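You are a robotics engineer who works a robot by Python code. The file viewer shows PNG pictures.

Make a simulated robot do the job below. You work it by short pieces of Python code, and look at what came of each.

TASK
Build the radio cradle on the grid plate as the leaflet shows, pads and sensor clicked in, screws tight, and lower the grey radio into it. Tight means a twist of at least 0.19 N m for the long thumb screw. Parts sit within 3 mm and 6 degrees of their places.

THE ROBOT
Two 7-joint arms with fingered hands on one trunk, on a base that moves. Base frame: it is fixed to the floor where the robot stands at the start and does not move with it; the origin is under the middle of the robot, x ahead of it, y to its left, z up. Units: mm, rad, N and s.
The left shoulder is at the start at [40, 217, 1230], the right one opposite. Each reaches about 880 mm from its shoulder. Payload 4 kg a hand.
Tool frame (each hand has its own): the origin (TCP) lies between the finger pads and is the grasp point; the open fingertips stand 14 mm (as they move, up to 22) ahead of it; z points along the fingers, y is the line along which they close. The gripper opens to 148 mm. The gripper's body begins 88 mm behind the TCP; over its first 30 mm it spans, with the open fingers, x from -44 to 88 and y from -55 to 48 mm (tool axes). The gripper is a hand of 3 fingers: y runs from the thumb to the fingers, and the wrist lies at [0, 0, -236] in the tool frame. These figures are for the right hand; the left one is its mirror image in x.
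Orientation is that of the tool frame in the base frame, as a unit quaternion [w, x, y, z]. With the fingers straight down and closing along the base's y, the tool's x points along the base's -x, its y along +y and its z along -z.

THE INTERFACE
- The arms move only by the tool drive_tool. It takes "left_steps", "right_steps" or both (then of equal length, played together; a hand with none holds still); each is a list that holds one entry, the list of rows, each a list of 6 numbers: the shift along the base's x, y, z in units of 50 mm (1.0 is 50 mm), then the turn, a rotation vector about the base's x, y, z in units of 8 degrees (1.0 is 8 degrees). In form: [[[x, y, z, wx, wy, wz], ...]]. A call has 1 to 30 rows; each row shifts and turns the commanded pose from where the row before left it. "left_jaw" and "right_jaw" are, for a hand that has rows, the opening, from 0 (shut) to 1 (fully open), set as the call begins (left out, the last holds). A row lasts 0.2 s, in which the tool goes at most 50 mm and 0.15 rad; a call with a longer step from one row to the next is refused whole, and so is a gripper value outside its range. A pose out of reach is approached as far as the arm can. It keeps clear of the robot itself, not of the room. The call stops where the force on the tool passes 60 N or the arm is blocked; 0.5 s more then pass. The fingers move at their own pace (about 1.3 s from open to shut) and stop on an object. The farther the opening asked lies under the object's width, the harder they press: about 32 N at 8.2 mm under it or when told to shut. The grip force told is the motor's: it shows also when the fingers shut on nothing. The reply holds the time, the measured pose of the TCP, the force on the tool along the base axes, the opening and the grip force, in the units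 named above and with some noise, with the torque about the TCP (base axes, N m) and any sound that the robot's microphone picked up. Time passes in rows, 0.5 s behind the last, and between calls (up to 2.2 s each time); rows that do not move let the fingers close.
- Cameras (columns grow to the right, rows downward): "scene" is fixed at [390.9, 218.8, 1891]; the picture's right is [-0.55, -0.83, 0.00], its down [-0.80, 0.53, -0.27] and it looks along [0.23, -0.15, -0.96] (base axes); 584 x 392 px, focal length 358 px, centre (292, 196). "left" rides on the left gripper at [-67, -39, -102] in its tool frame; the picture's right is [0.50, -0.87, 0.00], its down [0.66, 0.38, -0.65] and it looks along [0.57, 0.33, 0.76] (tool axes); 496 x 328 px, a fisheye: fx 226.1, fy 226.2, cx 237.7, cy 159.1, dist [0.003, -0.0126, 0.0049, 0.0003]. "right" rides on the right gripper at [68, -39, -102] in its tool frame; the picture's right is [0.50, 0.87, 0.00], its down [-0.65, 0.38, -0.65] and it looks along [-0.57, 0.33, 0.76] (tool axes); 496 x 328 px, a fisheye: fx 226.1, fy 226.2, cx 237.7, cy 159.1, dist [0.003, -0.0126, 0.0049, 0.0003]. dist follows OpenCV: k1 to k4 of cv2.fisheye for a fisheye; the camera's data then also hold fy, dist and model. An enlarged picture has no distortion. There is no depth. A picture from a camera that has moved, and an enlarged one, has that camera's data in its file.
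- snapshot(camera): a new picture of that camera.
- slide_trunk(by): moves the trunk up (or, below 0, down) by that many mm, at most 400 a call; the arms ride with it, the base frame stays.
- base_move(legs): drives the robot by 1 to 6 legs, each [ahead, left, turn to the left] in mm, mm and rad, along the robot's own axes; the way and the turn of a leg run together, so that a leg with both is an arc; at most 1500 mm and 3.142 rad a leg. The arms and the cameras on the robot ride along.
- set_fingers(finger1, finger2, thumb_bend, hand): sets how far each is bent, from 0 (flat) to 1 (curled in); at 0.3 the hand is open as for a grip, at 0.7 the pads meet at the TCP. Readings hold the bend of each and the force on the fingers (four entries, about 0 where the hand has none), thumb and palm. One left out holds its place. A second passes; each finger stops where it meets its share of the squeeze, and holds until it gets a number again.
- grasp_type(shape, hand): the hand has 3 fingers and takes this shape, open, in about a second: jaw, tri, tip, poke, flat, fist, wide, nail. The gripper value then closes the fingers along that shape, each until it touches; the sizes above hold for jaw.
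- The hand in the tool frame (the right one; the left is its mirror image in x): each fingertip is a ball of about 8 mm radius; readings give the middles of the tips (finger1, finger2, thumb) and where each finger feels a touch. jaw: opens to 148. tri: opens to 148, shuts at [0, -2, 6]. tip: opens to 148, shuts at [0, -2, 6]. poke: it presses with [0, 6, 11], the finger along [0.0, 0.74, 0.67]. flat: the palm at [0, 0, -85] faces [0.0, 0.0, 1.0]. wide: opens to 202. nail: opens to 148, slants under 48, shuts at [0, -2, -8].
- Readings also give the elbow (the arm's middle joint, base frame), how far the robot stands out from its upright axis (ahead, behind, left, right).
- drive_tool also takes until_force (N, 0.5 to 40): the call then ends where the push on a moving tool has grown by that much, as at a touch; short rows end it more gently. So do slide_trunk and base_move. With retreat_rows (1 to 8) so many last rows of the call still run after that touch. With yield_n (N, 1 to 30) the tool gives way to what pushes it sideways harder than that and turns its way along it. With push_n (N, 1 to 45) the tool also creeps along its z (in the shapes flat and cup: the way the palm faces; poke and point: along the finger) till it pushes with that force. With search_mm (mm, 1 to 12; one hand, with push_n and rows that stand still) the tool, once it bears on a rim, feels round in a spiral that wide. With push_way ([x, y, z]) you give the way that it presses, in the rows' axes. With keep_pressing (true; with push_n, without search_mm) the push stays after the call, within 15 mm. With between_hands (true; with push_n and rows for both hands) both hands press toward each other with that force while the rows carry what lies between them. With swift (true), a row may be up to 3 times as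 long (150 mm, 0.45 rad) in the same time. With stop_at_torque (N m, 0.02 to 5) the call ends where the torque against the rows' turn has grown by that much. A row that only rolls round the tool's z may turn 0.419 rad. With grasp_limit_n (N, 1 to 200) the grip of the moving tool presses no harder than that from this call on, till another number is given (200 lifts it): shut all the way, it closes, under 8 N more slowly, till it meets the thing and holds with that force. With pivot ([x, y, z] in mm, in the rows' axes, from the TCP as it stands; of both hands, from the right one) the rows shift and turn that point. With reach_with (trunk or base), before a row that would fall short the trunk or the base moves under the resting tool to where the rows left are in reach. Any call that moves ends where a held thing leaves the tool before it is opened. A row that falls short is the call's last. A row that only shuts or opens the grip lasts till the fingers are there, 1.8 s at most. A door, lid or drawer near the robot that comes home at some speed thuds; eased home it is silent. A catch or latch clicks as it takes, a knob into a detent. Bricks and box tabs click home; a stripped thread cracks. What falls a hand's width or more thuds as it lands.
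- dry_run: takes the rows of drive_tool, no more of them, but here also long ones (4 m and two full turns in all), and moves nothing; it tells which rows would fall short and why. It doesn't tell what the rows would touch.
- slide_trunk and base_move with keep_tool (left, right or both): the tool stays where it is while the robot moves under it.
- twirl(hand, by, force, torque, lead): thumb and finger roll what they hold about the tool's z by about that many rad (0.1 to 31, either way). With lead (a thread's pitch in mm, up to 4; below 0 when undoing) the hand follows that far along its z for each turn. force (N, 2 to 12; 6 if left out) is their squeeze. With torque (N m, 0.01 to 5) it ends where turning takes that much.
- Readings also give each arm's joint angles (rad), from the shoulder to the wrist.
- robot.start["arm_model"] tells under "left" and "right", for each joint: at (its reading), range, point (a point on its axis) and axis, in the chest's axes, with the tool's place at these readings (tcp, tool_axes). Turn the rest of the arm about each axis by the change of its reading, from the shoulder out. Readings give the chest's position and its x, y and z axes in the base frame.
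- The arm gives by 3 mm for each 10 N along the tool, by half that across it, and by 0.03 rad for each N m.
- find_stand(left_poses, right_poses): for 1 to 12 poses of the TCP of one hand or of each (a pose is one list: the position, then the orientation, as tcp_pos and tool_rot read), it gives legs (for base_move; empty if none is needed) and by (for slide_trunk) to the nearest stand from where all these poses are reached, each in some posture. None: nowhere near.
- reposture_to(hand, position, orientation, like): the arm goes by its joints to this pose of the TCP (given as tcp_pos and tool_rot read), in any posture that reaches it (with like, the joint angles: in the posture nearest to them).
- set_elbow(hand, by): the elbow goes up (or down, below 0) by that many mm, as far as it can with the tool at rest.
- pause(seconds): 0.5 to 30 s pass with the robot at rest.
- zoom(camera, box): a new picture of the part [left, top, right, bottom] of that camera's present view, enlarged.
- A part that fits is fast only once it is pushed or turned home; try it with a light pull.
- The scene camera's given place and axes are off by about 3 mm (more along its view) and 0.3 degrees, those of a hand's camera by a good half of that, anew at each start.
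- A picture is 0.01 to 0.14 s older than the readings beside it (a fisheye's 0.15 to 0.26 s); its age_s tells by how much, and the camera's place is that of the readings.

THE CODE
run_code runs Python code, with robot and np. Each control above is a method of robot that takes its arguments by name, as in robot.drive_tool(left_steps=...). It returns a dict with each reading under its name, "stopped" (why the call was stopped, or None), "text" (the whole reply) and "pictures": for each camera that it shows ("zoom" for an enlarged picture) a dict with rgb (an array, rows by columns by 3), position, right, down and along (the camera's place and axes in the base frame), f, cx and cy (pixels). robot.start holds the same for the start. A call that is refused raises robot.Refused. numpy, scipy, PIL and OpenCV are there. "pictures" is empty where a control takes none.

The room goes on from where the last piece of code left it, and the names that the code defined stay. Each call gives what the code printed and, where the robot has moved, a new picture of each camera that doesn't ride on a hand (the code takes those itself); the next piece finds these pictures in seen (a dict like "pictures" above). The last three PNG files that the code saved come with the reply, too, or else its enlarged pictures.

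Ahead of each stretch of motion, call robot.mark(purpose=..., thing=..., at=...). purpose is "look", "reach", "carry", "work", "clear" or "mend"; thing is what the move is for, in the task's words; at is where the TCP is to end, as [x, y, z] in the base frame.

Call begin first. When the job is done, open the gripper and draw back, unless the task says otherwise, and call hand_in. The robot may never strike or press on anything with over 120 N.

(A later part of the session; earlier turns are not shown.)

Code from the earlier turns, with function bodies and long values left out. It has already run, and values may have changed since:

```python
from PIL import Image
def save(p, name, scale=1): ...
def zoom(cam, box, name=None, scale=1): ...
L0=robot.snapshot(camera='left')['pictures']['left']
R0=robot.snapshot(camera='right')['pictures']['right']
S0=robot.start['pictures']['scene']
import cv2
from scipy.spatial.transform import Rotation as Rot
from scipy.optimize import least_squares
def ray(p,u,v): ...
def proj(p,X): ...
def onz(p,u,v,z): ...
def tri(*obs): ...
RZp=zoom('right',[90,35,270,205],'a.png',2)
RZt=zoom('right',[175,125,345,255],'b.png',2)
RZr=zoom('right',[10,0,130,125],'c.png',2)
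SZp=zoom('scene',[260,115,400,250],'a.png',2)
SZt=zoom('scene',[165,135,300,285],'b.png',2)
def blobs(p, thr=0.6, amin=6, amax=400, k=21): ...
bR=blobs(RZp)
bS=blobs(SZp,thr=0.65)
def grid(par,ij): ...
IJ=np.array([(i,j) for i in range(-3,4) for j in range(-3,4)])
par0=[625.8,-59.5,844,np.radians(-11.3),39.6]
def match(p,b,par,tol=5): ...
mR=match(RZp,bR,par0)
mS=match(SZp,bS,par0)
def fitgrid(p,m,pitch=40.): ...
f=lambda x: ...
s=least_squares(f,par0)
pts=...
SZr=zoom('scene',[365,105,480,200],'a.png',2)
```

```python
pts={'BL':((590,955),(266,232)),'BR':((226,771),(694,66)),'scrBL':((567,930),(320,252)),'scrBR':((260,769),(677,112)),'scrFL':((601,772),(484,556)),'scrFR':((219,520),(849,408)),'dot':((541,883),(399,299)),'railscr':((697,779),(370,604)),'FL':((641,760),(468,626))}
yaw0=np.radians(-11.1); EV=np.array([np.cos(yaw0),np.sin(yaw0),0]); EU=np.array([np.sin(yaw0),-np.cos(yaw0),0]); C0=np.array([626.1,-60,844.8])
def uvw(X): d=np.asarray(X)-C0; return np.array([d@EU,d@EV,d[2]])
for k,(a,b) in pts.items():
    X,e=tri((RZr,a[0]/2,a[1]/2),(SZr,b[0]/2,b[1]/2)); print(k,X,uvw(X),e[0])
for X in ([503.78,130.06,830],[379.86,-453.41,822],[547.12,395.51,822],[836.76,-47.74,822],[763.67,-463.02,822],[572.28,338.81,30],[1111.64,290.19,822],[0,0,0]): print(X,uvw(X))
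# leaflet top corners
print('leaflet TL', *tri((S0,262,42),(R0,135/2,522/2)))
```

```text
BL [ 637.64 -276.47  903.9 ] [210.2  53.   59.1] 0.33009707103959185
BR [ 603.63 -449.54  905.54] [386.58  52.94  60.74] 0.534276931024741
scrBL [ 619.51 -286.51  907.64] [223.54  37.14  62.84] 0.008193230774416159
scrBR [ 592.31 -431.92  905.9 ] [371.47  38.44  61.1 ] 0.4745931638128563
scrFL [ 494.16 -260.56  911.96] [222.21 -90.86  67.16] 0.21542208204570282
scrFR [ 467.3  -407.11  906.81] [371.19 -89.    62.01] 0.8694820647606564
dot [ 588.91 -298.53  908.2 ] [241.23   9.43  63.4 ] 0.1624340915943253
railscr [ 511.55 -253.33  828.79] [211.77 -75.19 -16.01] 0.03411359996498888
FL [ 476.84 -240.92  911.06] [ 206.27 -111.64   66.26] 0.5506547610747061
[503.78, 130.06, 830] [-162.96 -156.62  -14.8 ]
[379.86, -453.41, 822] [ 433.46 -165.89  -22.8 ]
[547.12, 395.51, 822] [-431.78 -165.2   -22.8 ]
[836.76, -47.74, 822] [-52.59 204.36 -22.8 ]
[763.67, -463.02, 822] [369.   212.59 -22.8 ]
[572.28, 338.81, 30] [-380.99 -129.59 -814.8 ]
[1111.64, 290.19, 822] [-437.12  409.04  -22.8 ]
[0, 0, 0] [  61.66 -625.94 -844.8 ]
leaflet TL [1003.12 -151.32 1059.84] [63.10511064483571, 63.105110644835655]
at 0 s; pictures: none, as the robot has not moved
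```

```python
AM=robot.start['arm_model']
def fk(hand,q):
    m=AM[hand]; R=np.eye(3); t=np.zeros(3); pts=[]
    for i in range(7):
        a=np.array(m['axis'][i]); a/=np.linalg.norm(a); p=np.array(m['point'][i])
        pts.append(R@p+t)
        Ri=Rot.from_rotvec(a*(q[i]-m['at'][i])).as_matrix()
        t=t+R@(p-Ri@p); R=R@Ri
    return R@np.array(m['tcp'])+t, R@np.array(m['tool_axes']).T, np.array(pts)
def Rdown(yaw_deg):
    return Rot.from_euler('z',yaw_deg,degrees=True).as_matrix()@np.diag([-1.,1,-1])
def ik(hand,p,R,q0,w=2.):
    lo,hi=np.array(AM[hand]['range']).T
    def f(q):
        P,RR,_=fk(hand,q); return np.r_[P-p,200*Rot.from_matrix(RR@R.T).as_rotvec(),w*(q-q0)]
    s=least_squares(f,np.clip(q0,lo+.01,hi-.01),bounds=(lo,hi)); return s.x,np.linalg.norm(s.fun[:6])
qL=np.array(AM['left']['at']); qR=np.array(AM['right']['at'])
U0,V0=55,-420
def chest(u,v,w): return np.array([v-V0-6,-(u-U0),w+845-1230])
for nm,t in dict(sens=(-298,-14,25),pad1=(-205,-115,10),pad4=(-392,-115,10),scr4=(-392,173,60),scr1=(-205,173,60),c=(0,0,25),gr=(80,95,40),br=(95,0,40),post=(80,-120,40),scrR=(80,120,70)).items():
    for yaw in (-90,0,90,180):
        q0=qL.copy(); q0[6]+=np.radians(yaw)*( -1 if False else 1); q0[6]=np.clip(q0[6],-2.9,2.9)
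        q,e=ik('left',chest(*t),Rdown(yaw),q0)
        if yaw==0 or e>1: print(nm,yaw,q,round(e,1),fk('left',q)[2][3])
```

```text
sens 0 [ 1.57 -0.4   2.01  1.98 -1.   -1.39  0.35] 0.1 [380.82  98.19 -11.67]
sens 180 [ 1.94 -0.08  2.57  2.04 -1.26 -0.66  3.  ] 12.3 [383.72 201.14 109.68]
pad1 -90 [ 1.82 -0.4   2.57  2.39 -0.76 -0.96 -1.83] 3.6 [371.7   88.12  63.86]
pad1 0 [ 1.82 -0.4   2.57  2.39 -0.76 -0.96 -0.26] 3.6 [371.7   88.12  63.86]
pad1 90 [ 1.82 -0.4   2.57  2.39 -0.76 -0.96  1.31] 3.6 [371.7   88.12  63.86]
pad1 180 [ 1.82 -0.4   2.57  2.39 -0.76 -0.96  2.88] 3.6 [371.7   88.12  63.84]
pad4 0 [ 1.14 -0.19  1.63  2.1  -0.45 -2.04  0.35] 0.0 [ 364.59  175.67 -151.81]
scr4 0 [ 1.39  0.    1.54  0.9  -0.85 -1.8   1.22] 0.0 [393.73 247.01 -61.56]
scr4 180 [ 1.91  0.09  2.57  1.59 -1.36 -0.55  3.  ] 83.6 [383.13 264.71 101.27]
scr1 0 [ 1.19 -0.4   1.13  1.23 -0.42 -2.12  1.58] 0.1 [ 360.89   98.21 -115.44]
scr1 90 [ 1.33 -0.4   1.41  1.17 -0.72 -1.92  3.  ] 8.1 [372.94 100.47 -76.97]
scr1 180 [ 1.9  -0.34  2.57  1.8  -0.95 -0.67  3.  ] 91.7 [372.42 109.83  93.46]
c -90 [ 1.77 -0.4   2.57  1.57 -1.44 -1.35 -0.58] 123.6 [374.43  88.13  46.78]
c 0 [ 1.77 -0.4   2.57  1.57 -1.44 -1.35  0.99] 123.6 [374.43  88.13  46.79]
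c 90 [ 1.77 -0.4   2.57  1.57 -1.44 -1.35  2.56] 123.6 [374.43  88.13  46.78]
c 180 [ 1.8  -0.4   2.57  2.16 -0.7  -1.41  3.  ] 153.3 [373.11  88.12  55.7 ]
gr -90 [ 1.36 -0.4   2.57  0.03 -1.92 -1.96  1.02] 69.8 [364.37  88.2  -92.94]
gr 0 [ 1.36 -0.4   2.57  0.03 -1.92 -1.96  2.59] 69.8 [364.37  88.2  -92.94]
gr 90 [ 1.65 -0.4   2.57  0.95 -1.57 -1.44  3.  ] 121.7 [377.48  88.15   3.04]
gr 180 [ 1.73 -0.4   2.57  1.8  -0.68 -1.38  3.  ] 215.9 [376.    88.14  33.01]
br -90 [ 1.31 -0.4   2.57  0.03 -1.7  -2.17  1.15] 129.8 [ 358.51   88.21 -111.53]
br 0 [ 1.31 -0.4   2.57  0.03 -1.7  -2.17  2.72] 129.8 [ 358.51   88.21 -111.53]
br 90 [ 1.63 -0.4   2.57  1.09 -1.45 -1.62  3.  ] 171.5 [377.45  88.15  -3.7 ]
br 180 [ 1.77 -0.4   2.57  2.14 -0.65 -1.63  3.  ] 223.1 [374.74  88.13  44.42]
post -90 [ 1.75 -0.4   2.57  2.4  -0.71 -1.74 -1.48] 197.0 [375.32  88.13  39.55]
post 0 [ 1.75 -0.4   2.57  2.4  -0.71 -1.74  0.09] 197.0 [375.33  88.13  39.55]
post 90 [ 1.75 -0.4   2.57  2.4  -0.71 -1.74  1.66] 197.0 [375.32  88.13  39.55]
post 180 [ 1.73 -0.4   2.57  2.51 -0.58 -1.81  3.  ] 198.9 [376.04  88.14  32.61]
scrR -90 [ 1.42 -0.4   2.57  0.03 -1.9  -1.98  1.03] 57.5 [369.61  88.19 -72.04]
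scrR 0 [ 1.42 -0.4   2.57  0.03 -1.9  -1.98  2.6 ] 57.5 [369.61  88.19 -72.04]
scrR 90 [ 1.71 -0.4   2.57  0.95 -1.57 -1.45  3.  ] 116.8 [376.7   88.14  24.29]
scrR 180 [ 1.79 -0.4   2.57  1.78 -0.71 -1.36  3.  ] 221.0 [373.37  88.13  54.09]
at 0 s; pictures: none, as the robot has not moved
```

```python
print('room corner',uvw(onz(S0,135,213,0)), uvw(onz(S0,180,197,0)), uvw(onz(S0,150,290,0)))
def ik2(hand,p,R,q0,elb=None):
    lo,hi=np.array(AM[hand]['range']).T; lo=lo.copy(); hi=hi.copy(); lo[6]=-9; hi[6]=9
    def f(q):
        P,RR,pts=fk(hand,q); return np.r_[P-p,200*Rot.from_matrix(RR@R.T).as_rotvec(),.01*(pts[3][2]-pts[5][2]-(0 if elb is None else elb))]
    s=least_squares(f,np.clip(q0,lo+.01,hi-.01),bounds=(lo,hi)); return s.x,np.linalg.norm(s.fun[:6])
T=dict(sens=(-298,-14,25),pad1=(-205,-115,10),pad4=(-392,-115,10),scr4=(-392,173,60),scr1=(-205,173,60),c=(0,0,25),gr=(80,95,40),br=(95,0,40),post=(80,-120,40),scrR=(80,120,70))
for q0 in (np.array([1.5,.8,-1.5,1.7,-2.0,2.0,1.]),np.array([1.5,.8,-1.5,1.7,0.8,-2.0,0.])):
  for nm,t in T.items():
    q,e=ik2('left',chest(*t),Rdown(0),q0); print(nm,q,round(e,1),fk('left',q)[2][3])
```

```text
room corner [-848.53  448.46 -844.8 ] [-595.54  442.19 -844.8 ] [-885.89   26.91 -844.8 ]
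sens [ 0.77  1.08 -0.94  1.98 -2.57  1.97 -1.44] 0.0 [ 181.31  527.14 -124.29]
pad1 [ 0.78  1.04 -1.19  2.39 -2.72  1.98 -0.96] 0.0 [ 188.82  516.92 -139.29]
pad4 [-0.17  1.18 -0.    2.1  -2.64  1.97 -1.73] 0.0 [  40.87  554.34 -139.29]
scr4 [ 1.19  0.74 -1.03  0.9  -2.6   1.97 -2.13] 0.0 [307.48 442.47 -89.29]
scr1 [ 1.25  0.58 -1.26  1.23 -2.5   1.96 -1.61] 0.0 [341.46 393.65 -89.29]
c [ 1.19  0.4  -1.5   1.89 -2.56  1.96 -0.74] 0.0 [ 359.2   329.13 -124.29]
gr [ 1.25  0.11 -1.42  1.34 -2.55  1.96 -1.01] 0.0 [ 383.33  224.71 -109.29]
br [ 1.26  0.14 -1.54  1.71 -2.52  1.96 -0.65] 0.0 [ 382.76  237.8  -109.29]
post [ 1.27  0.15 -1.67  2.13 -2.54  1.96 -0.22] 0.0 [ 382.6   240.13 -109.29]
scrR [ 1.33  0.08 -1.44  1.24 -2.46  1.95 -1.07] 0.0 [391.54 215.53 -79.29]
sens [ 0.77  1.08 -0.95  1.98  1.86 -1.97  2.99] 0.0 [ 181.4   527.11 -124.29]
pad1 [ 0.78  1.04 -1.19  2.39  1.73 -1.98  3.49] 0.0 [ 188.93  516.87 -139.29]
pad4 [-0.17  1.18 -0.    2.1   1.8  -1.97  2.71] 0.0 [  40.97  554.33 -139.29]
scr4 [ 1.19  0.74 -1.03  0.9   1.83 -1.97  2.3 ] 0.0 [307.57 442.36 -89.29]
scr1 [ 1.25  0.58 -1.26  1.23  1.92 -1.96  2.81] 0.0 [341.51 393.56 -89.29]
c [ 1.19  0.4  -1.5   1.89  1.86 -1.96  3.69] 0.0 [ 359.23  329.04 -124.29]
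gr [ 1.25  0.1  -1.42  1.34  1.88 -1.96  3.42] 0.0 [ 383.33  224.62 -109.29]
br [ 1.26  0.14 -1.54  1.71  1.91 -1.96  3.77] 0.0 [ 382.76  237.71 -109.29]
post [ 1.27  0.15 -1.67  2.13  1.88 -1.96  4.21] 0.0 [ 382.61  240.04 -109.29]
scrR [ 1.33  0.08 -1.44  1.24  1.95 -1.95  3.35] 0.0 [391.54 215.43 -79.29]
at 0 s; pictures: none, as the robot has not moved
```

```python
def q2R(q): return Rot.from_quat([q[1],q[2],q[3],q[0]]).as_matrix()
def R2q(R):
    x,y,z,w=Rot.from_matrix(R).as_quat(); return [float(w),float(x),float(y),float(z)]
st=robot.start
CAM={}
for h,p in(('left',L0),('right',R0)):
    R=q2R(st[h+'_tool_rot']); CAM[h]=(R.T@(p['position']-np.array(st[h+'_tcp_pos'])), R.T@np.array([p['right'],p['down'],p['along']]).T); print(CAM[h])
def campose(h,P,R):
    t,A=CAM[h]; A=R@A; d=dict(L0); d.update(position=P+R@t,right=A[:,0],down=A[:,1],along=A[:,2]); return d
def W(u,v,w): return C0+u*EU+v*EV+np.array([0,0,w])
ims=[]
for yaw in (-10,10,30,50):
    c=campose('right',W(370,-90,160),Rdown(yaw-11.1)); im=R0['rgb'].copy()
    for q in proj(c,grid([*C0,yaw0,40],IJ)): cv2.circle(im,(int(q[0]),int(q[1])),2,(255,0,255),-1)
    ims.append(im)
Image.fromarray(np.vstack([np.hstack(ims[:2]),np.hstack(ims[2:])])).save('a.png')
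# trunk radius from its outline
for uv in [(690,150),(760,270),(828,398),(880,510)]:
    o,d=ray(L0,uv[0]/2,uv[1]/2); t=-(o[:2]@d[:2])/(d[:2]@d[:2]); X=o+t*d; print(X,np.hypot(*X[:2]))
print('table2',uvw(onz(S0,475,8,850)),uvw(onz(S0,560,150,850)))
for qe in (np.array([1.1,1.0,-1.3,1.98,-2.3,2.0,1.5]),np.array([1.1,1.0,-1.3,1.98,2.0,-2.0,0.])):
    q,e=ik2('left',chest(-298,-14,200),Rdown(180),qe); print(q,e)
    for s in np.linspace(0,1,7):
        P,R,pts=fk('left',qL+(q-qL)*s); print('  ',P,R[:,2],pts[3])
```

```text
(array([ -68.47,  -40.97, -102.49]), array([[ 0.5 ,  0.66,  0.56],
       [-0.87,  0.38,  0.33],
       [ 0.01, -0.65,  0.76]]))
(array([  68.3 ,  -38.5 , -101.98]), array([[ 0.5 , -0.66, -0.57],
       [ 0.87,  0.38,  0.33],
       [ 0.  , -0.65,  0.76]]))
[-45.88  85.11 122.35] 96.68669073686546
[-62.87 151.95 616.21] 164.4387181367004
[-65.44 174.63 909.31] 186.4924990436786
[ -65.66  177.55 1095.75] 189.30033021069647
table2 [751.36 386.67   5.2 ] [ 720.57 -190.69    5.2 ]
[ 1.91  1.18 -1.84  2.04 -2.04  1.89  1.81] 6.741870902286513e-13
   [ 464.6  441.9 -111.1] [ 0.01  0.   -1.  ] [392.3 177.1  67.6]
   [358.35 664.76 141.19] [ 0.04  0.84 -0.54] [386.92 253.48  92.45]
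   [169.41 593.09 454.75] [-0.43  0.8   0.41] [368.06 321.68 108.44]
   [170.55 271.29 584.12] [-0.41 -0.18  0.89] [340.16 383.58 112.72]
   [388.91  56.72 413.18] [ 0.27 -0.87  0.41] [303.69 441.67 104.09]
   [532.44 143.65  74.89] [ 0.61 -0.58 -0.54] [255.94 495.85  82.85]
   [ 400.  353. -185.] [ 0. -0. -1.] [193.94 541.89  50.71]
[ 1.91  1.18 -1.84  2.04  2.32 -1.89 -0.12] 8.497804046218548e-13
   [ 464.6  441.9 -111.1] [ 0.01  0.   -1.  ] [392.3 177.1  67.6]
   [474.94 586.9  109.66] [ 0.53  0.51 -0.68] [386.92 253.46  92.43]
   [433.41 574.61 355.97] [ 0.69  0.72 -0.  ] [368.08 321.66 108.42]
   [458.86 419.19 460.33] [0.81 0.45 0.37] [340.19 383.55 112.69]
   [557.24 294.8  333.48] [0.99 0.14 0.07] [303.73 441.63 104.07]
   [571.3  304.15  54.27] [ 0.77  0.1  -0.63] [256.   495.8   82.83]
   [ 400.  353. -185.] [ 0. -0. -1.] [194.03 541.84  50.71]
at 0 s; pictures: a.png
```

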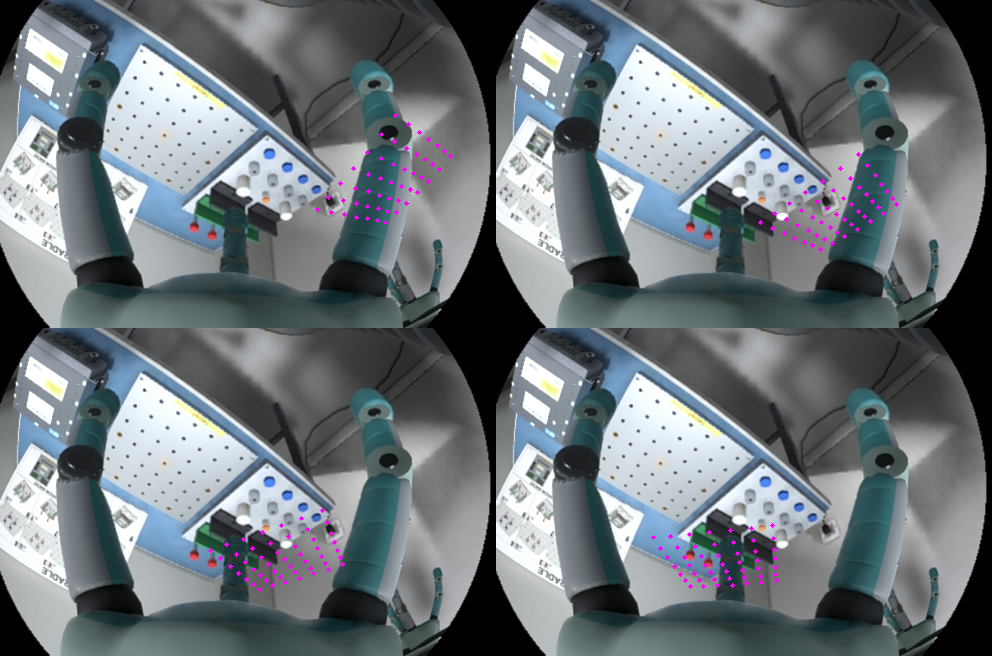

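```python
ST={'r':robot.start}
def upd(r):
    if 'left_tcp_pos' in r or 'right_tcp_pos' in r:
        d=dict(ST['r']); d.update(r); ST['r']=d
    return r
def pose(h): r=ST['r']; return np.array(r[h+'_tcp_pos'],float), q2R(r[h+'_tool_rot'])
def show(r,h='left',extra=()):
    P,R=pose(h); s=ST['r']
    print(f"t={s['clock']} stop={r.get('stopped')} {h} P={P} uvw={uvw(P)} F={s[h+'_force']} T={s[h+'_torque']} w={s[h+'_width']} g={s[h+'_gripper_force']} q={s[h+'_joint angles']}")
    keys=set(robot.start.keys())
    for line in r['text'].split('\n'):
        k=line.split(':')[0]
        if k not in keys: print('   >',line)
def smooth_path(pts,rad=40):
    pts=[np.array(p,float) for p in pts]; out=[pts[0]]
    for a,b,c in zip(pts[:-2],pts[1:-1],pts[2:]):
        la,lc=np.linalg.norm(a-b),np.linalg.norm(c-b)
        ra=min(rad,la*.5); rc=min(rad,lc*.5)
        p0=b+(a-b)/max(la,1e-9)*ra; p2=b+(c-b)/max(lc,1e-9)*rc
        for t in np.linspace(0,1,12): out.append((1-t)**2*p0+2*t*(1-t)*b+t*t*p2)
    out.append(pts[-1]); return np.array(out)
def plan(P0,R0_,pts,R1=None,step=35,rad=40,rot_span=(0,1),rv=None,n=None,wmax=0.13):
    path=smooth_path([P0]+list(pts),rad); s=np.r_[0,np.cumsum(np.linalg.norm(np.diff(path,axis=0),axis=1))]; Ltot=s[-1]
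    if rv is None: rv=np.zeros(3) if R1 is None else Rot.from_matrix(R1@R0_.T).as_rotvec()
    rv=np.array(rv,float)
    for N in ([n] if n else range(1,200)):
        t=np.linspace(0,1,N+1); f=0.5*t+0.5*(3*t**2-2*t**3)
        PP=np.stack([np.interp(f*Ltot,s,path[:,k]) for k in range(3)],1) if Ltot>1e-6 else np.tile(P0,(N+1,1))
        g=np.clip((f-rot_span[0])/(rot_span[1]-rot_span[0]),0,1) if rot_span!=(0,1) else 0.7*t+0.3*f
        dP=np.diff(PP,axis=0); dR=np.diff(g)[:,None]*rv
        if n or (np.linalg.norm(dP,axis=1).max()<=step and np.linalg.norm(dR,axis=1).max()<=wmax): break
    return np.c_[dP/50,dR/np.radians(8)].tolist()
def drive(h,rows,jaw=None,quiet=False,**kw):
    a={h+'_steps':[rows]}
    if jaw is not None: a[h+'_jaw']=float(jaw)
    r=upd(robot.drive_tool(**a,**kw))
    if not quiet: show(r,h)
    return r
def goto(h,pts,R1=None,jaw=None,kw={},**pk):
    P0,R0_=pose(h); rows=plan(P0,R0_,pts,R1,**pk)
    assert len(rows)<=30,len(rows)
    return drive(h,rows,jaw,**kw)
CH=np.array([7.3,1.3,1229.6])
Rpark=Rot.from_euler('x',18,degrees=True).as_matrix()@Rdown(25)
c=campose('right',W(360,-90,160),Rot.from_euler('z',-11.1,degrees=True).as_matrix()@Rpark); print(proj(c,grid([*C0,yaw0,40],[(0,0),(-3,3),(3,3),(-3,-3),(3,-3)])))
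Pr=CH+chest(360,-90,160)
rows=plan(*pose('right'),[Pr],Rpark); print(len(rows),Pr)
print(robot.dry_run(right_steps=[rows])['text'])
```

```text
[[277.92 177.09]
 [258.29 206.95]
 [204.49 181.4 ]
 [334.53 172.76]
 [309.01 126.9 ]]
12 [ 331.3 -303.7 1004.6]
every row is in reach
right fingertips at the last pose, as now bent (base frame): [[249.0, -295.0, 1002.0], [377.0, -238.0, 1020.0], [365.0, -372.0, 977.0]]
at 0 s; pictures: scene
```

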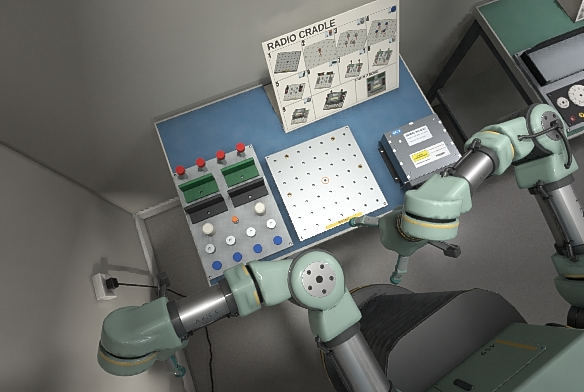

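```python
robot.mark(purpose='clear',thing='right hand out of the way, to wait by the radio',at=Pr.tolist())
r=drive('right',rows)
Pl=CH+chest(-298,-14,175)
qe,e=ik2('left',chest(-298,-14,175),Rdown(180),np.array([1.1,1.0,-1.3,1.98,2.0,-2.0,0.]),elb=60); print(qe,e,Pl)
robot.mark(purpose='reach',thing='sensor',at=Pl.tolist())
try:
    r=upd(robot.reposture_to(hand='left',position=Pl.tolist(),orientation=R2q(Rdown(180)),like=qe.tolist())); show(r)
except robot.Refused as ex: print('refused',ex)
```

```text
t=3.6 stop=None right P=[ 330.8 -303.4 1007.1] uvw=[ 295.7  -242.92  162.3 ] F=[0.0, -0.2, 0.2] T=[0.0, 0.03, 0.02] w=147.8 g=0.0 q=[1.278, 1.4, -1.227, 2.307, -1.888, 1.679, 1.515]
   > right joints allow a turn about the tool's z of: [1.396, -4.538]
[ 2.15  1.12 -2.25  2.05  2.2  -1.59 -0.26] 4.022011026907042e-13 [ 407.3  354.3 1019.6]
t=12.6 stop=None left P=[ 407.7  354.8 1019.9] uvw=[-364.99 -294.17  175.1 ] F=[1.0, -1.6, 0.3] T=[0.0, -0.02, -0.01] w=148.0 g=0.0 q=[2.117, 1.14, -2.18, 2.065, 2.203, -1.641, -0.237]
at 13 s; pictures: scene
```

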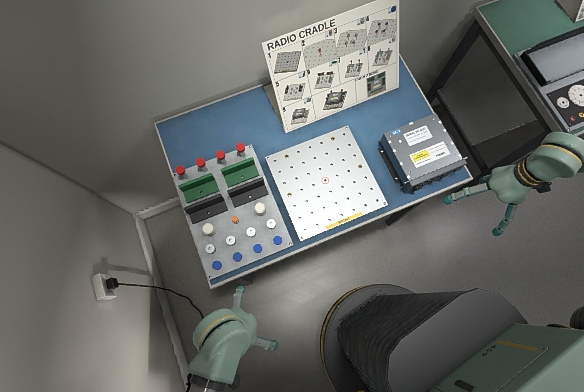

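```python
SC={}
for nm,box in dict(t1=[165,138,265,205],t2=[180,180,280,247],t3=[195,220,295,287],p1=[262,120,362,187],p2=[290,150,390,217],p3=[275,178,375,245],r=[372,108,482,200]).items():
    SC[nm]=zoom('scene',box)
save(SC['r'],'a.png',2)
L1=robot.snapshot(camera='left')['pictures']['left']; R1=robot.snapshot(camera='right')['pictures']['right']
save(L1,'b.png',2); save(R1,'c.png',2)
```

```text
at 13 s; pictures: a.png, b.png, c.png
```

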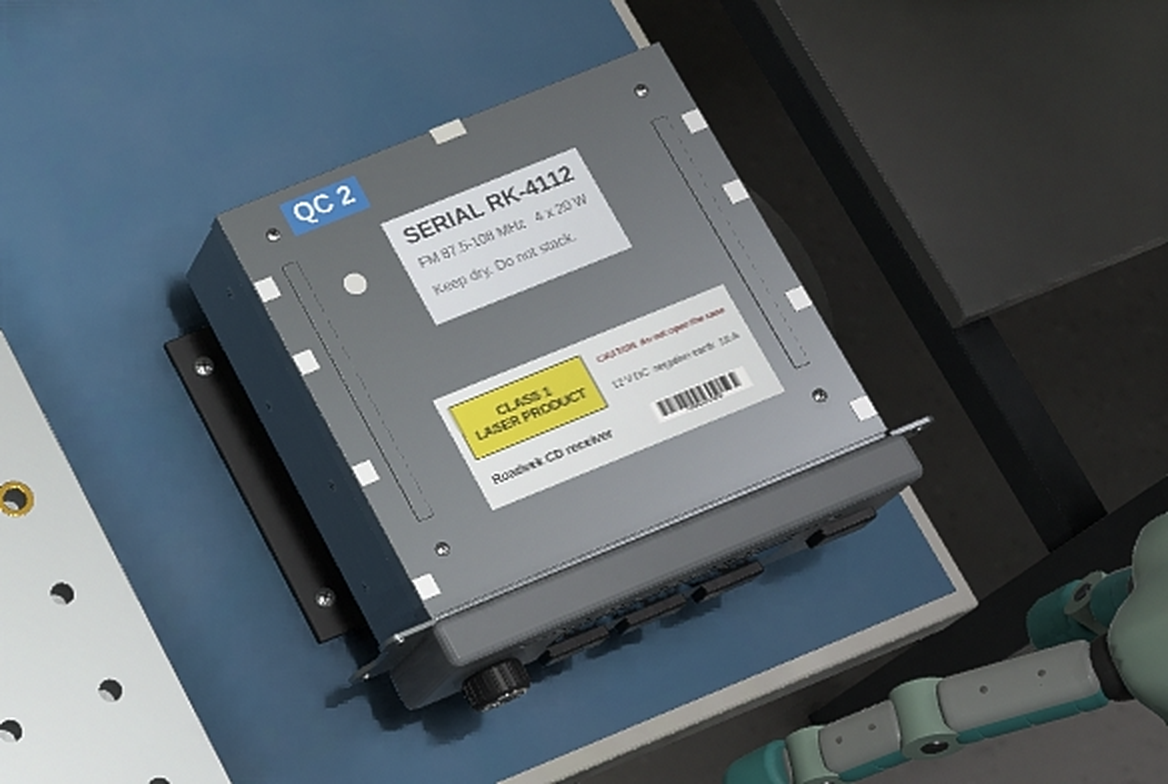

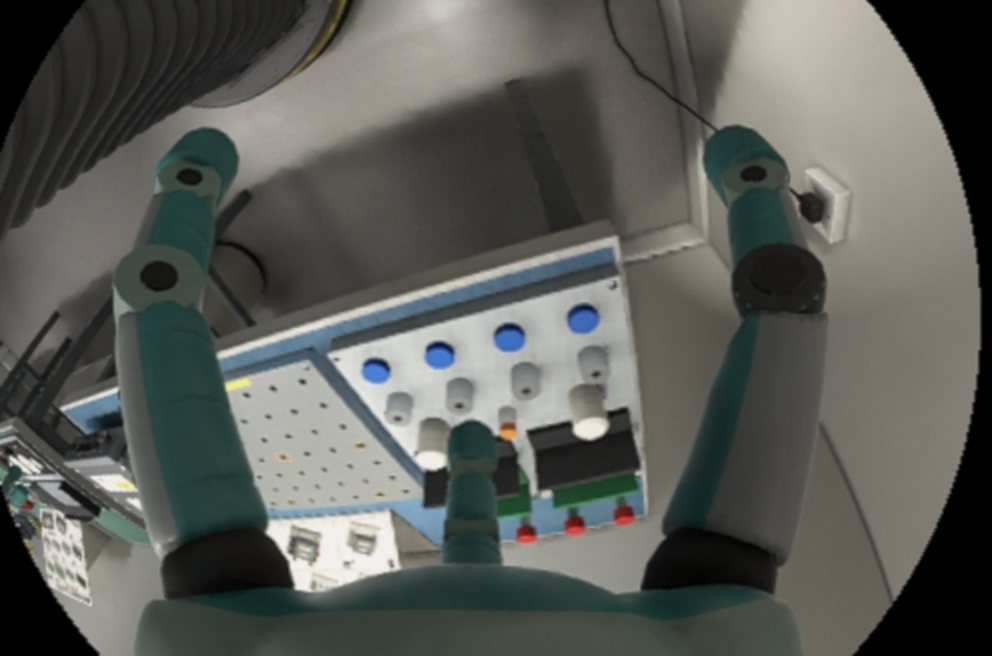

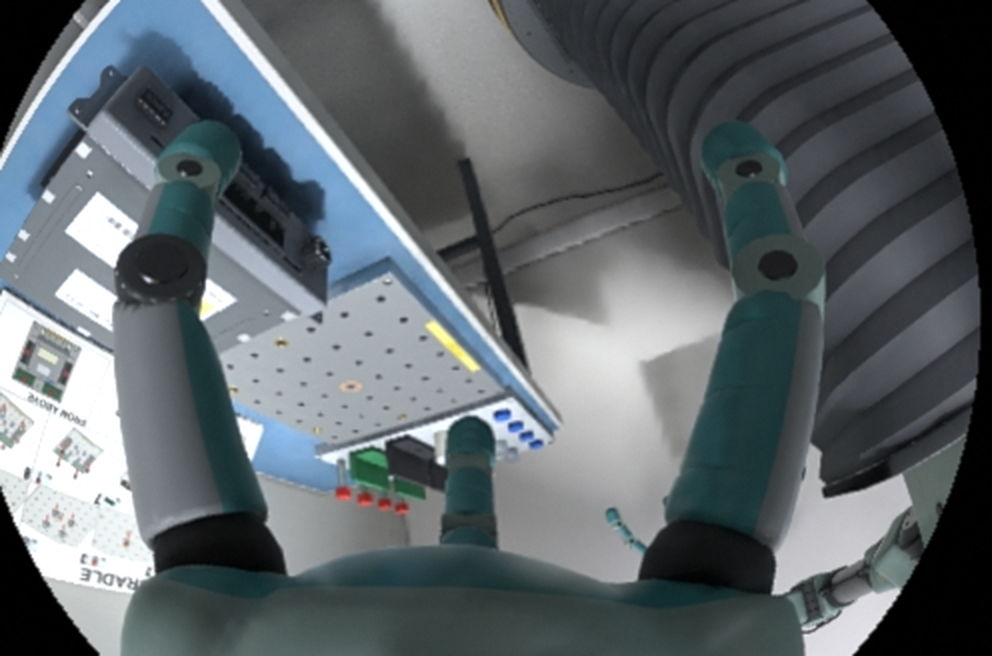

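```python
print('round',uvw(onz(L1,265/2,280/2,0)),uvw(onz(L1,265/2,280/2,300)),uvw(onz(L1,225/2,243/2,0)), uvw(onz(SC['r'],815/2,280/2,0)))
print('footL tip',uvw(onz(L1,514/2,82/2,20)),uvw(onz(R1,464/2,160/2,20)),'footR',uvw(onz(L1,247/2,192/2,20)))
LZ1=zoom('left',[215,135,335,275],'a.png',2)
LZ1b=zoom('left',[105,160,235,265],'b.png',2)
RZ1=zoom('right',[105,120,285,260],'c.png',2)
st1=dict(ST['r'])
```

```text
round [ 524.97  170.34 -844.8 ] [ 279.92   26.06 -544.8 ] [ 575.54   -6.72 -844.8 ] [ 963.98  165.24 -844.8 ]
footL tip [-408.82 -135.18 -824.8 ] [-376.4  -117.88 -824.8 ] footR [ 380.52 -127.1  -824.8 ]
at 13 s; pictures: a.png, b.png, c.png
```

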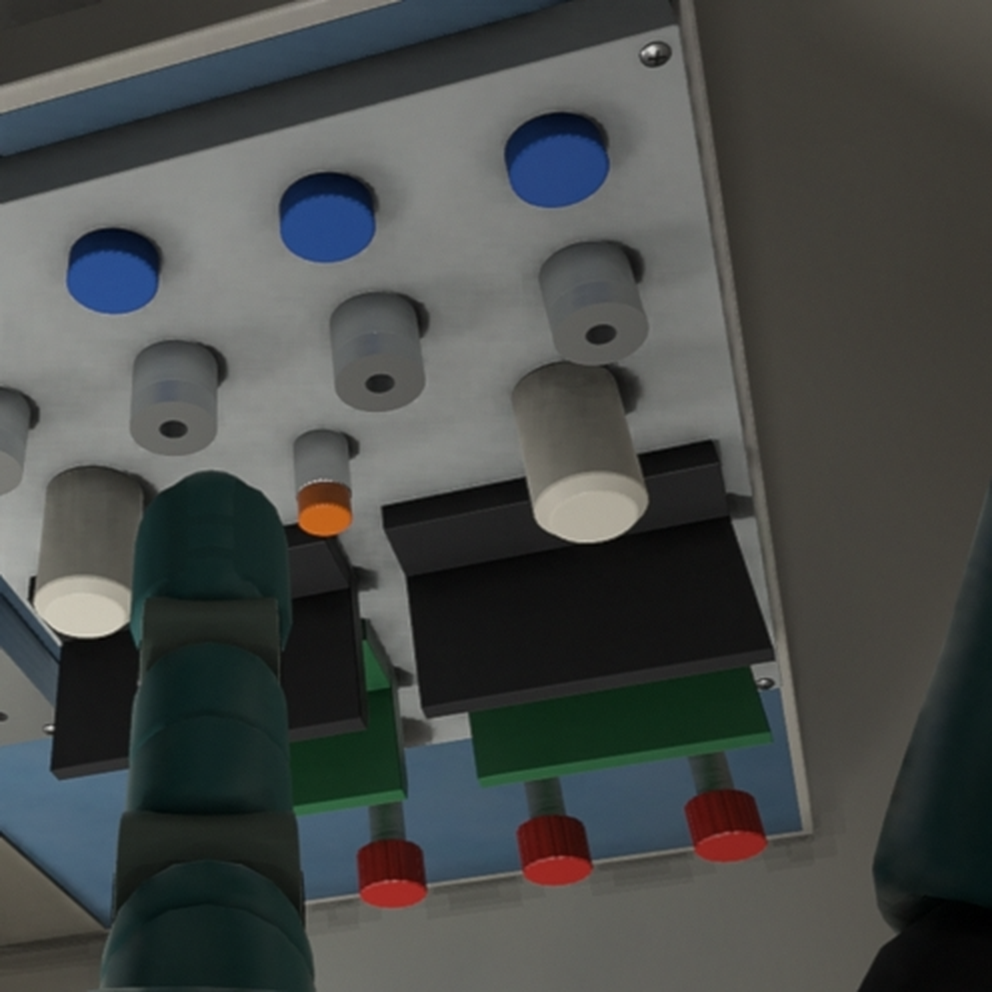

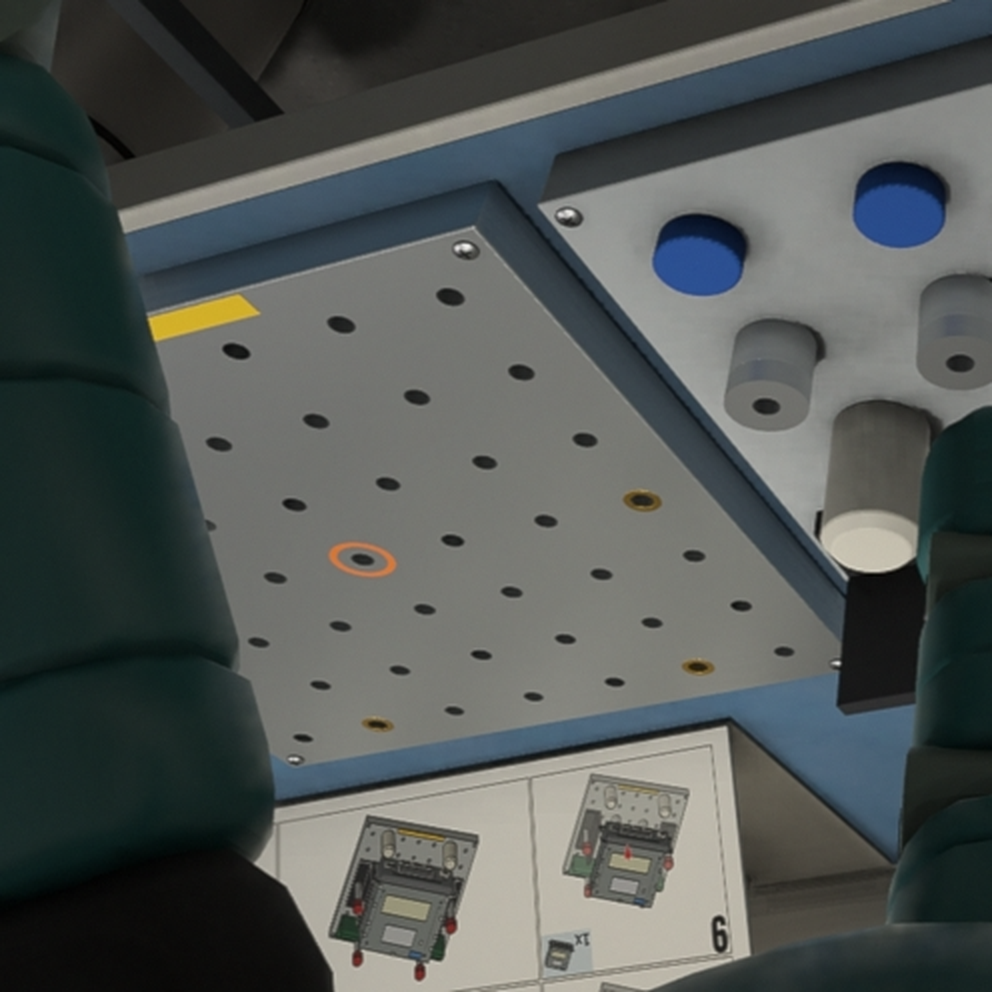

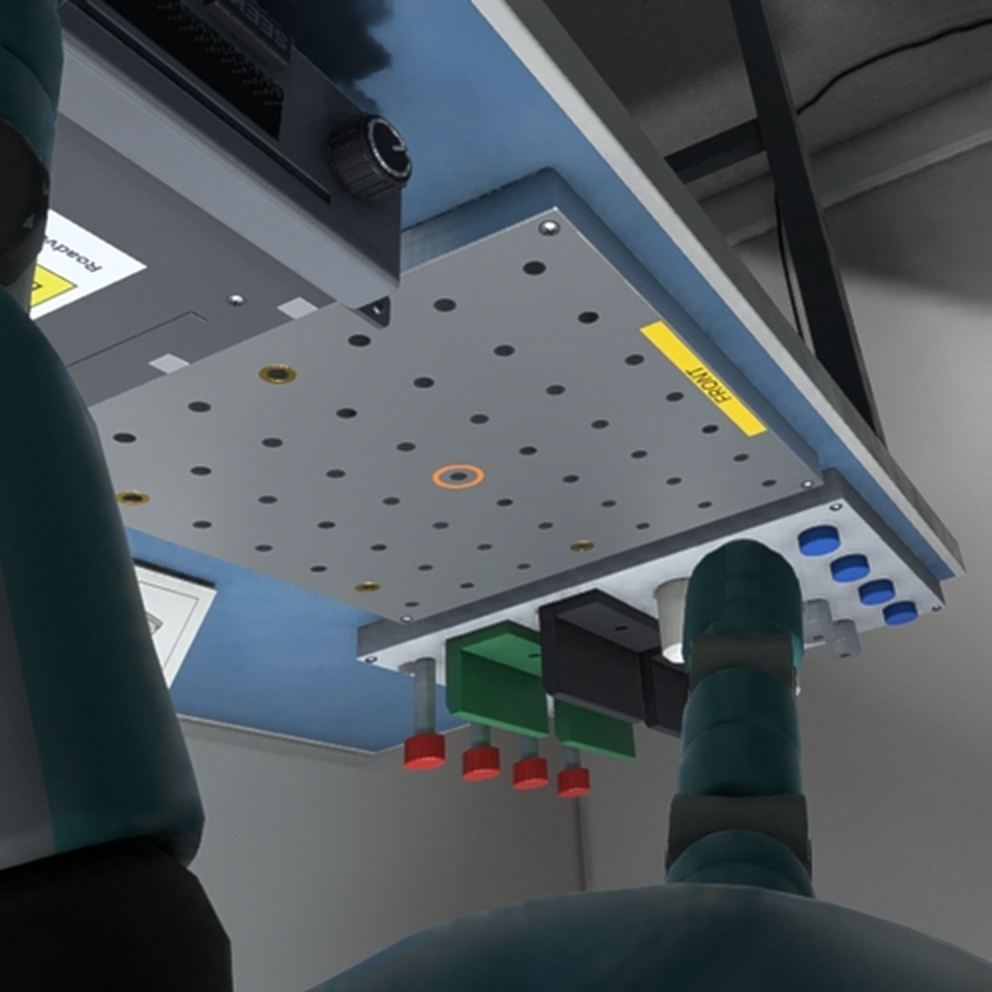

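```python
robot.mark(purpose='reach',thing='sensor',at=W(-298,-14,175).tolist())
r=upd(robot.base_move(legs=[[204,-11,-0.19]])); show(r); show(r,'right'); print(r['robot x, y, heading'],r['chest position'],r['chest axes'])
L2=robot.snapshot(camera='left')['pictures']['left']; R2=robot.snapshot(camera='right')['pictures']['right']
save(L2,'b.png',2); save(R2,'c.png',2); st2=dict(ST['r'])
```

```text
t=14.9 stop=None left P=[ 670.8  240.2 1018.7] uvw=[-303.19  -13.93  173.9 ] F=[-0.1, 0.6, 0.1] T=[-0.01, -0.01, 0.01] w=148.0 g=0.2 q=[2.115, 1.138, -2.18, 2.056, 2.213, -1.642, -0.244]
t=14.9 stop=None right P=[ 472.  -389.2 1006.3] uvw=[352.71 -87.84 161.5 ] F=[-0.2, 0.8, 0.3] T=[0.04, 0.01, -0.02] w=147.8 g=0.0 q=[1.274, 1.396, -1.227, 2.299, -1.887, 1.676, 1.511]
[202.6, -24.4, -0.19] [207.5, -33.1, 1228.9] [[0.9821, -0.1883, -0.0045], [0.1883, 0.9821, 0.0004], [0.0044, -0.0013, 1.0]]
at 15 s; pictures: scene, b.png, c.png
```

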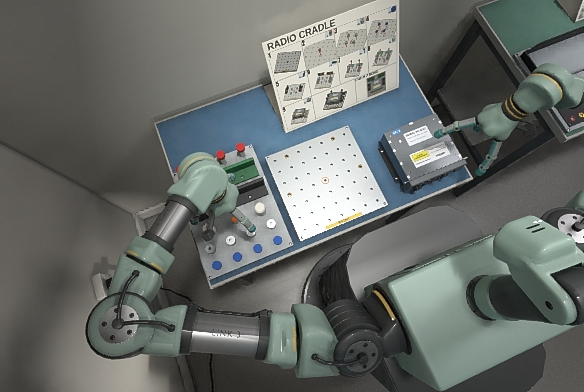

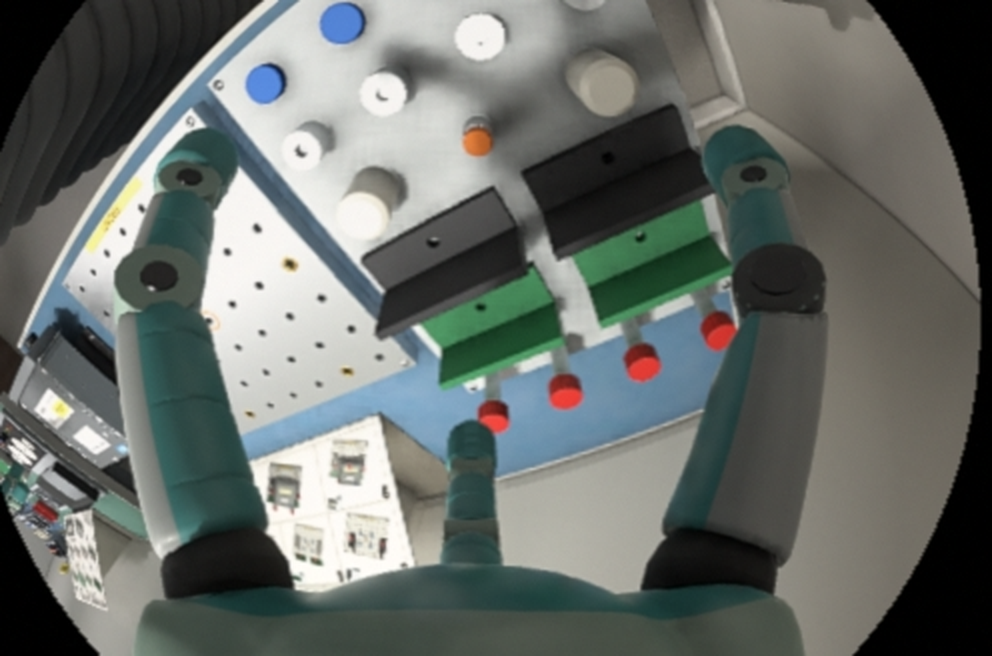

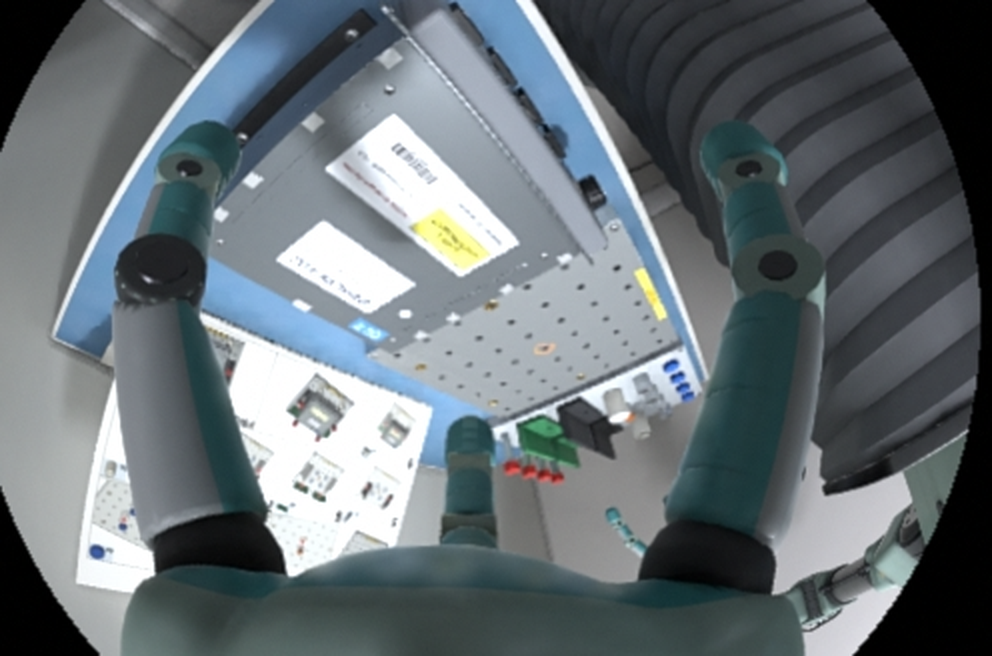

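```python
LZ2a=zoom('left',[110,0,250,140],'a.png',2)
LZ2b=zoom('left',[210,0,365,155],'b.png',2)
LZ2c=zoom('left',[205,110,375,235],'c.png',2)
LZ2p=zoom('left',[100,90,225,225])
RZ2p=zoom('right',[185,100,350,225])
for p in (L2,LZ2a,LZ2b,LZ2c,LZ2p): print(p['position'],p['along']*100,p['f'])
```

```text
[ 612.6  292.4 1121.8] [ 48.91 -43.01 -75.89] 226.1
[ 612.6  292.4 1121.8] [ 48.91 -43.01 -75.89] 546.3
[ 612.6  292.4 1121.8] [ 48.91 -43.01 -75.89] 509.7
[ 612.6  292.4 1121.8] [ 48.91 -43.01 -75.89] 563.1
[ 612.6  292.4 1121.8] [ 48.91 -43.01 -75.89] 698.4
at 15 s; pictures: a.png, b.png, c.png
```

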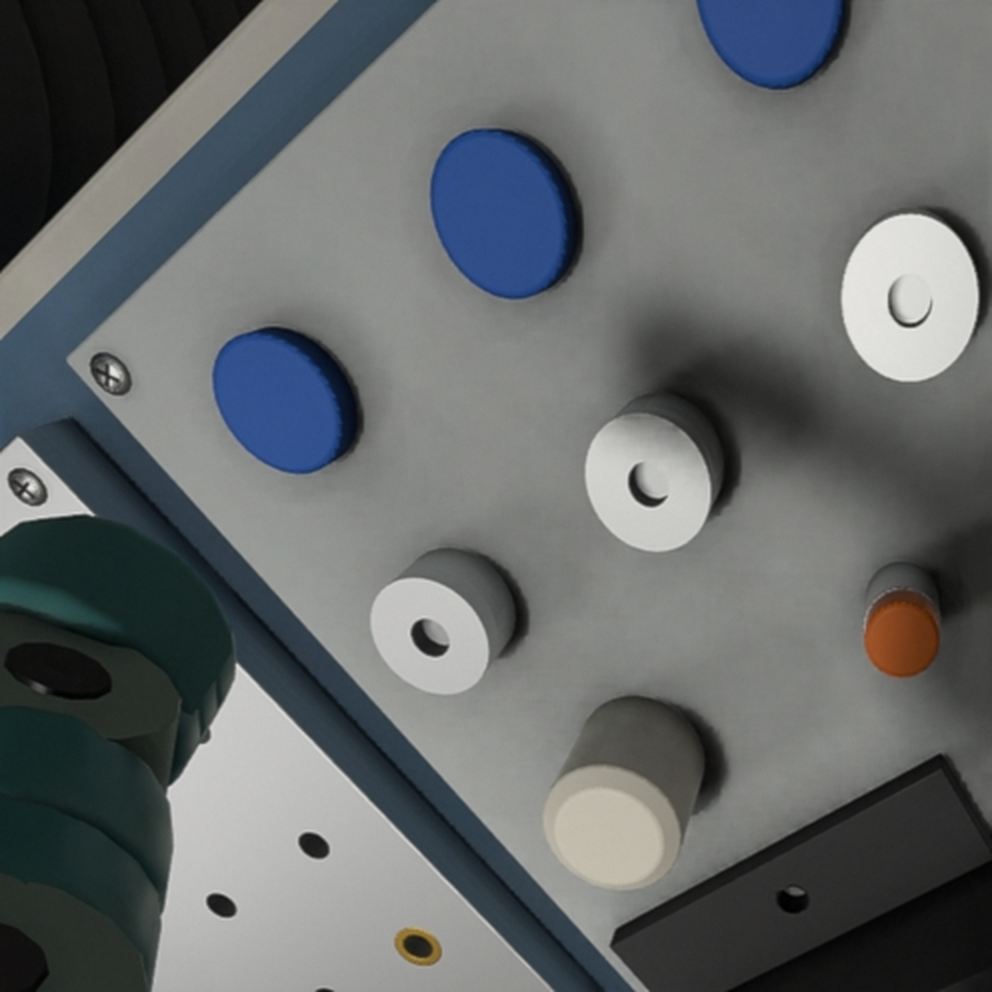

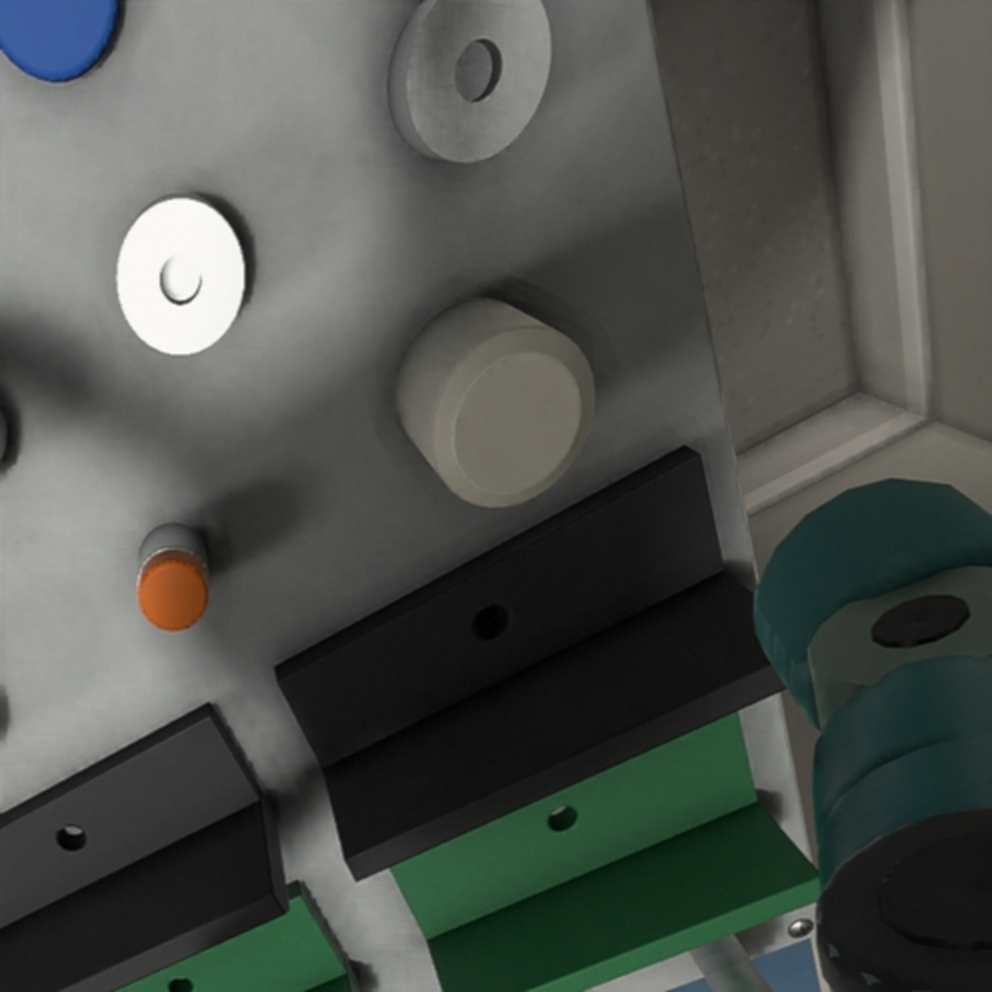

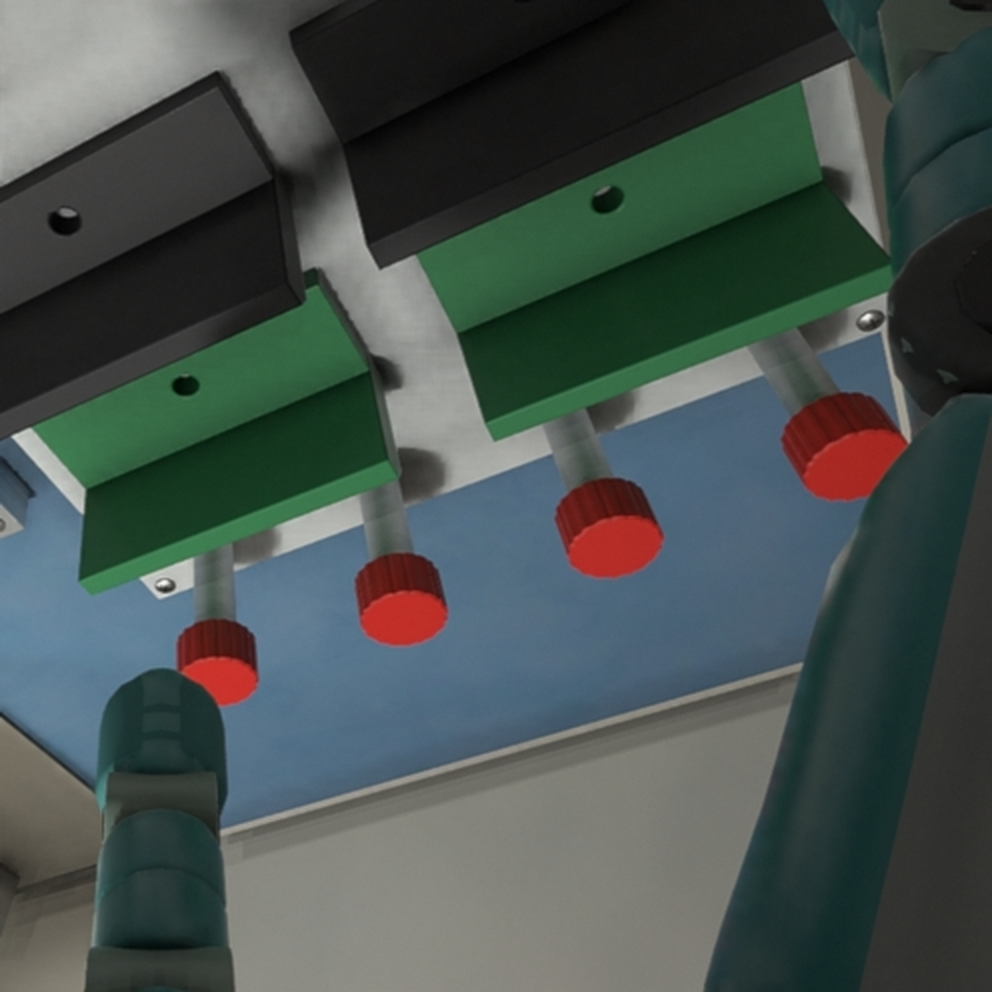

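```python
for h,p,s_ in(('left',L0,robot.start),('left',L1,st1),('left',L2,st2),('right',R0,robot.start),('right',R1,st1),('right',R2,st2)):
    R=q2R(s_[h+'_tool_rot']); A=R.T@np.array([p['right'],p['down'],p['along']]).T
    print(h,R.T@(p['position']-np.array(s_[h+'_tcp_pos'])), np.degrees(Rot.from_matrix(A@CAM[h][1].T).as_rotvec()))
def gridobs(p,par,thr=0.65,tol=6,amin=5,amax=900,k=31):
    b=blobs(p,thr=thr,amin=amin,amax=amax,k=k); b[:,:2]+=.5
    m=match(p,b,par,tol=tol*1.6)
    off=np.median(m[:,2:]-proj(p,grid(par,m[:,:2])),axis=0)
    b2=b.copy(); b2[:,:2]-=off; m=match(p,b2,par,tol=tol*.5); m[:,2:]+=off
    brass=[(3,0),(-3,0),(2,3),(-2,3)]
    return np.array([x for x in m if (x[0],x[1]) not in brass])
par1=[629,-60.5,841,np.radians(-11.1),40]
GO={}
for nm,p in dict(RZp=RZp,RZt=RZt,RZ1=RZ1,RZ2p=RZ2p,LZ1b=LZ1b,LZ2p=LZ2p).items():
    GO[nm]=gridobs(p,par1); m=GO[nm]
    s=least_squares(lambda x:(proj(p,grid([*x,40],m[:,:2]))-m[:,2:]).ravel(),par1[:4],loss='soft_l1',f_scale=.3)
    print(nm,len(m),s.x[:3],np.degrees(s.x[3]),np.median(np.abs(s.fun)))
```

```text
left [ -68.47  -40.97 -102.49] [0. 0. 0.]
left [ -67.8   -39.3  -101.07] [0.19 0.22 0.17]
left [ -67.48  -39.66 -103.03] [ 0.26  0.12 -0.  ]
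right [  68.3   -38.5  -101.98] [-0.  0.  0.]
right [  67.42  -38.8  -102.21] [-0.11 -0.21 -0.05]
right [  68.54  -39.56 -100.84] [-0.13 -0.06  0.  ]
RZp 44 [631.79 -60.79 838.49] -11.180619084167976 0.11357931821086709
RZt 19 [631.9  -60.73 838.55] -11.161312351337736 0.07901963288883795
RZ1 44 [633.82 -60.4  838.82] -11.161684733090071 0.09280446255725394
RZ2p 40 [634.77 -62.15 836.14] -11.167391817050488 0.24972739693383517
LZ1b 32 [632.16 -59.76 840.45] -10.893476078358786 0.16054708360556447
LZ2p 15 [633.72 -60.32 839.3 ] -10.883755393970137 0.18369059806094867
at 15 s; pictures: none, as the robot has not moved
```

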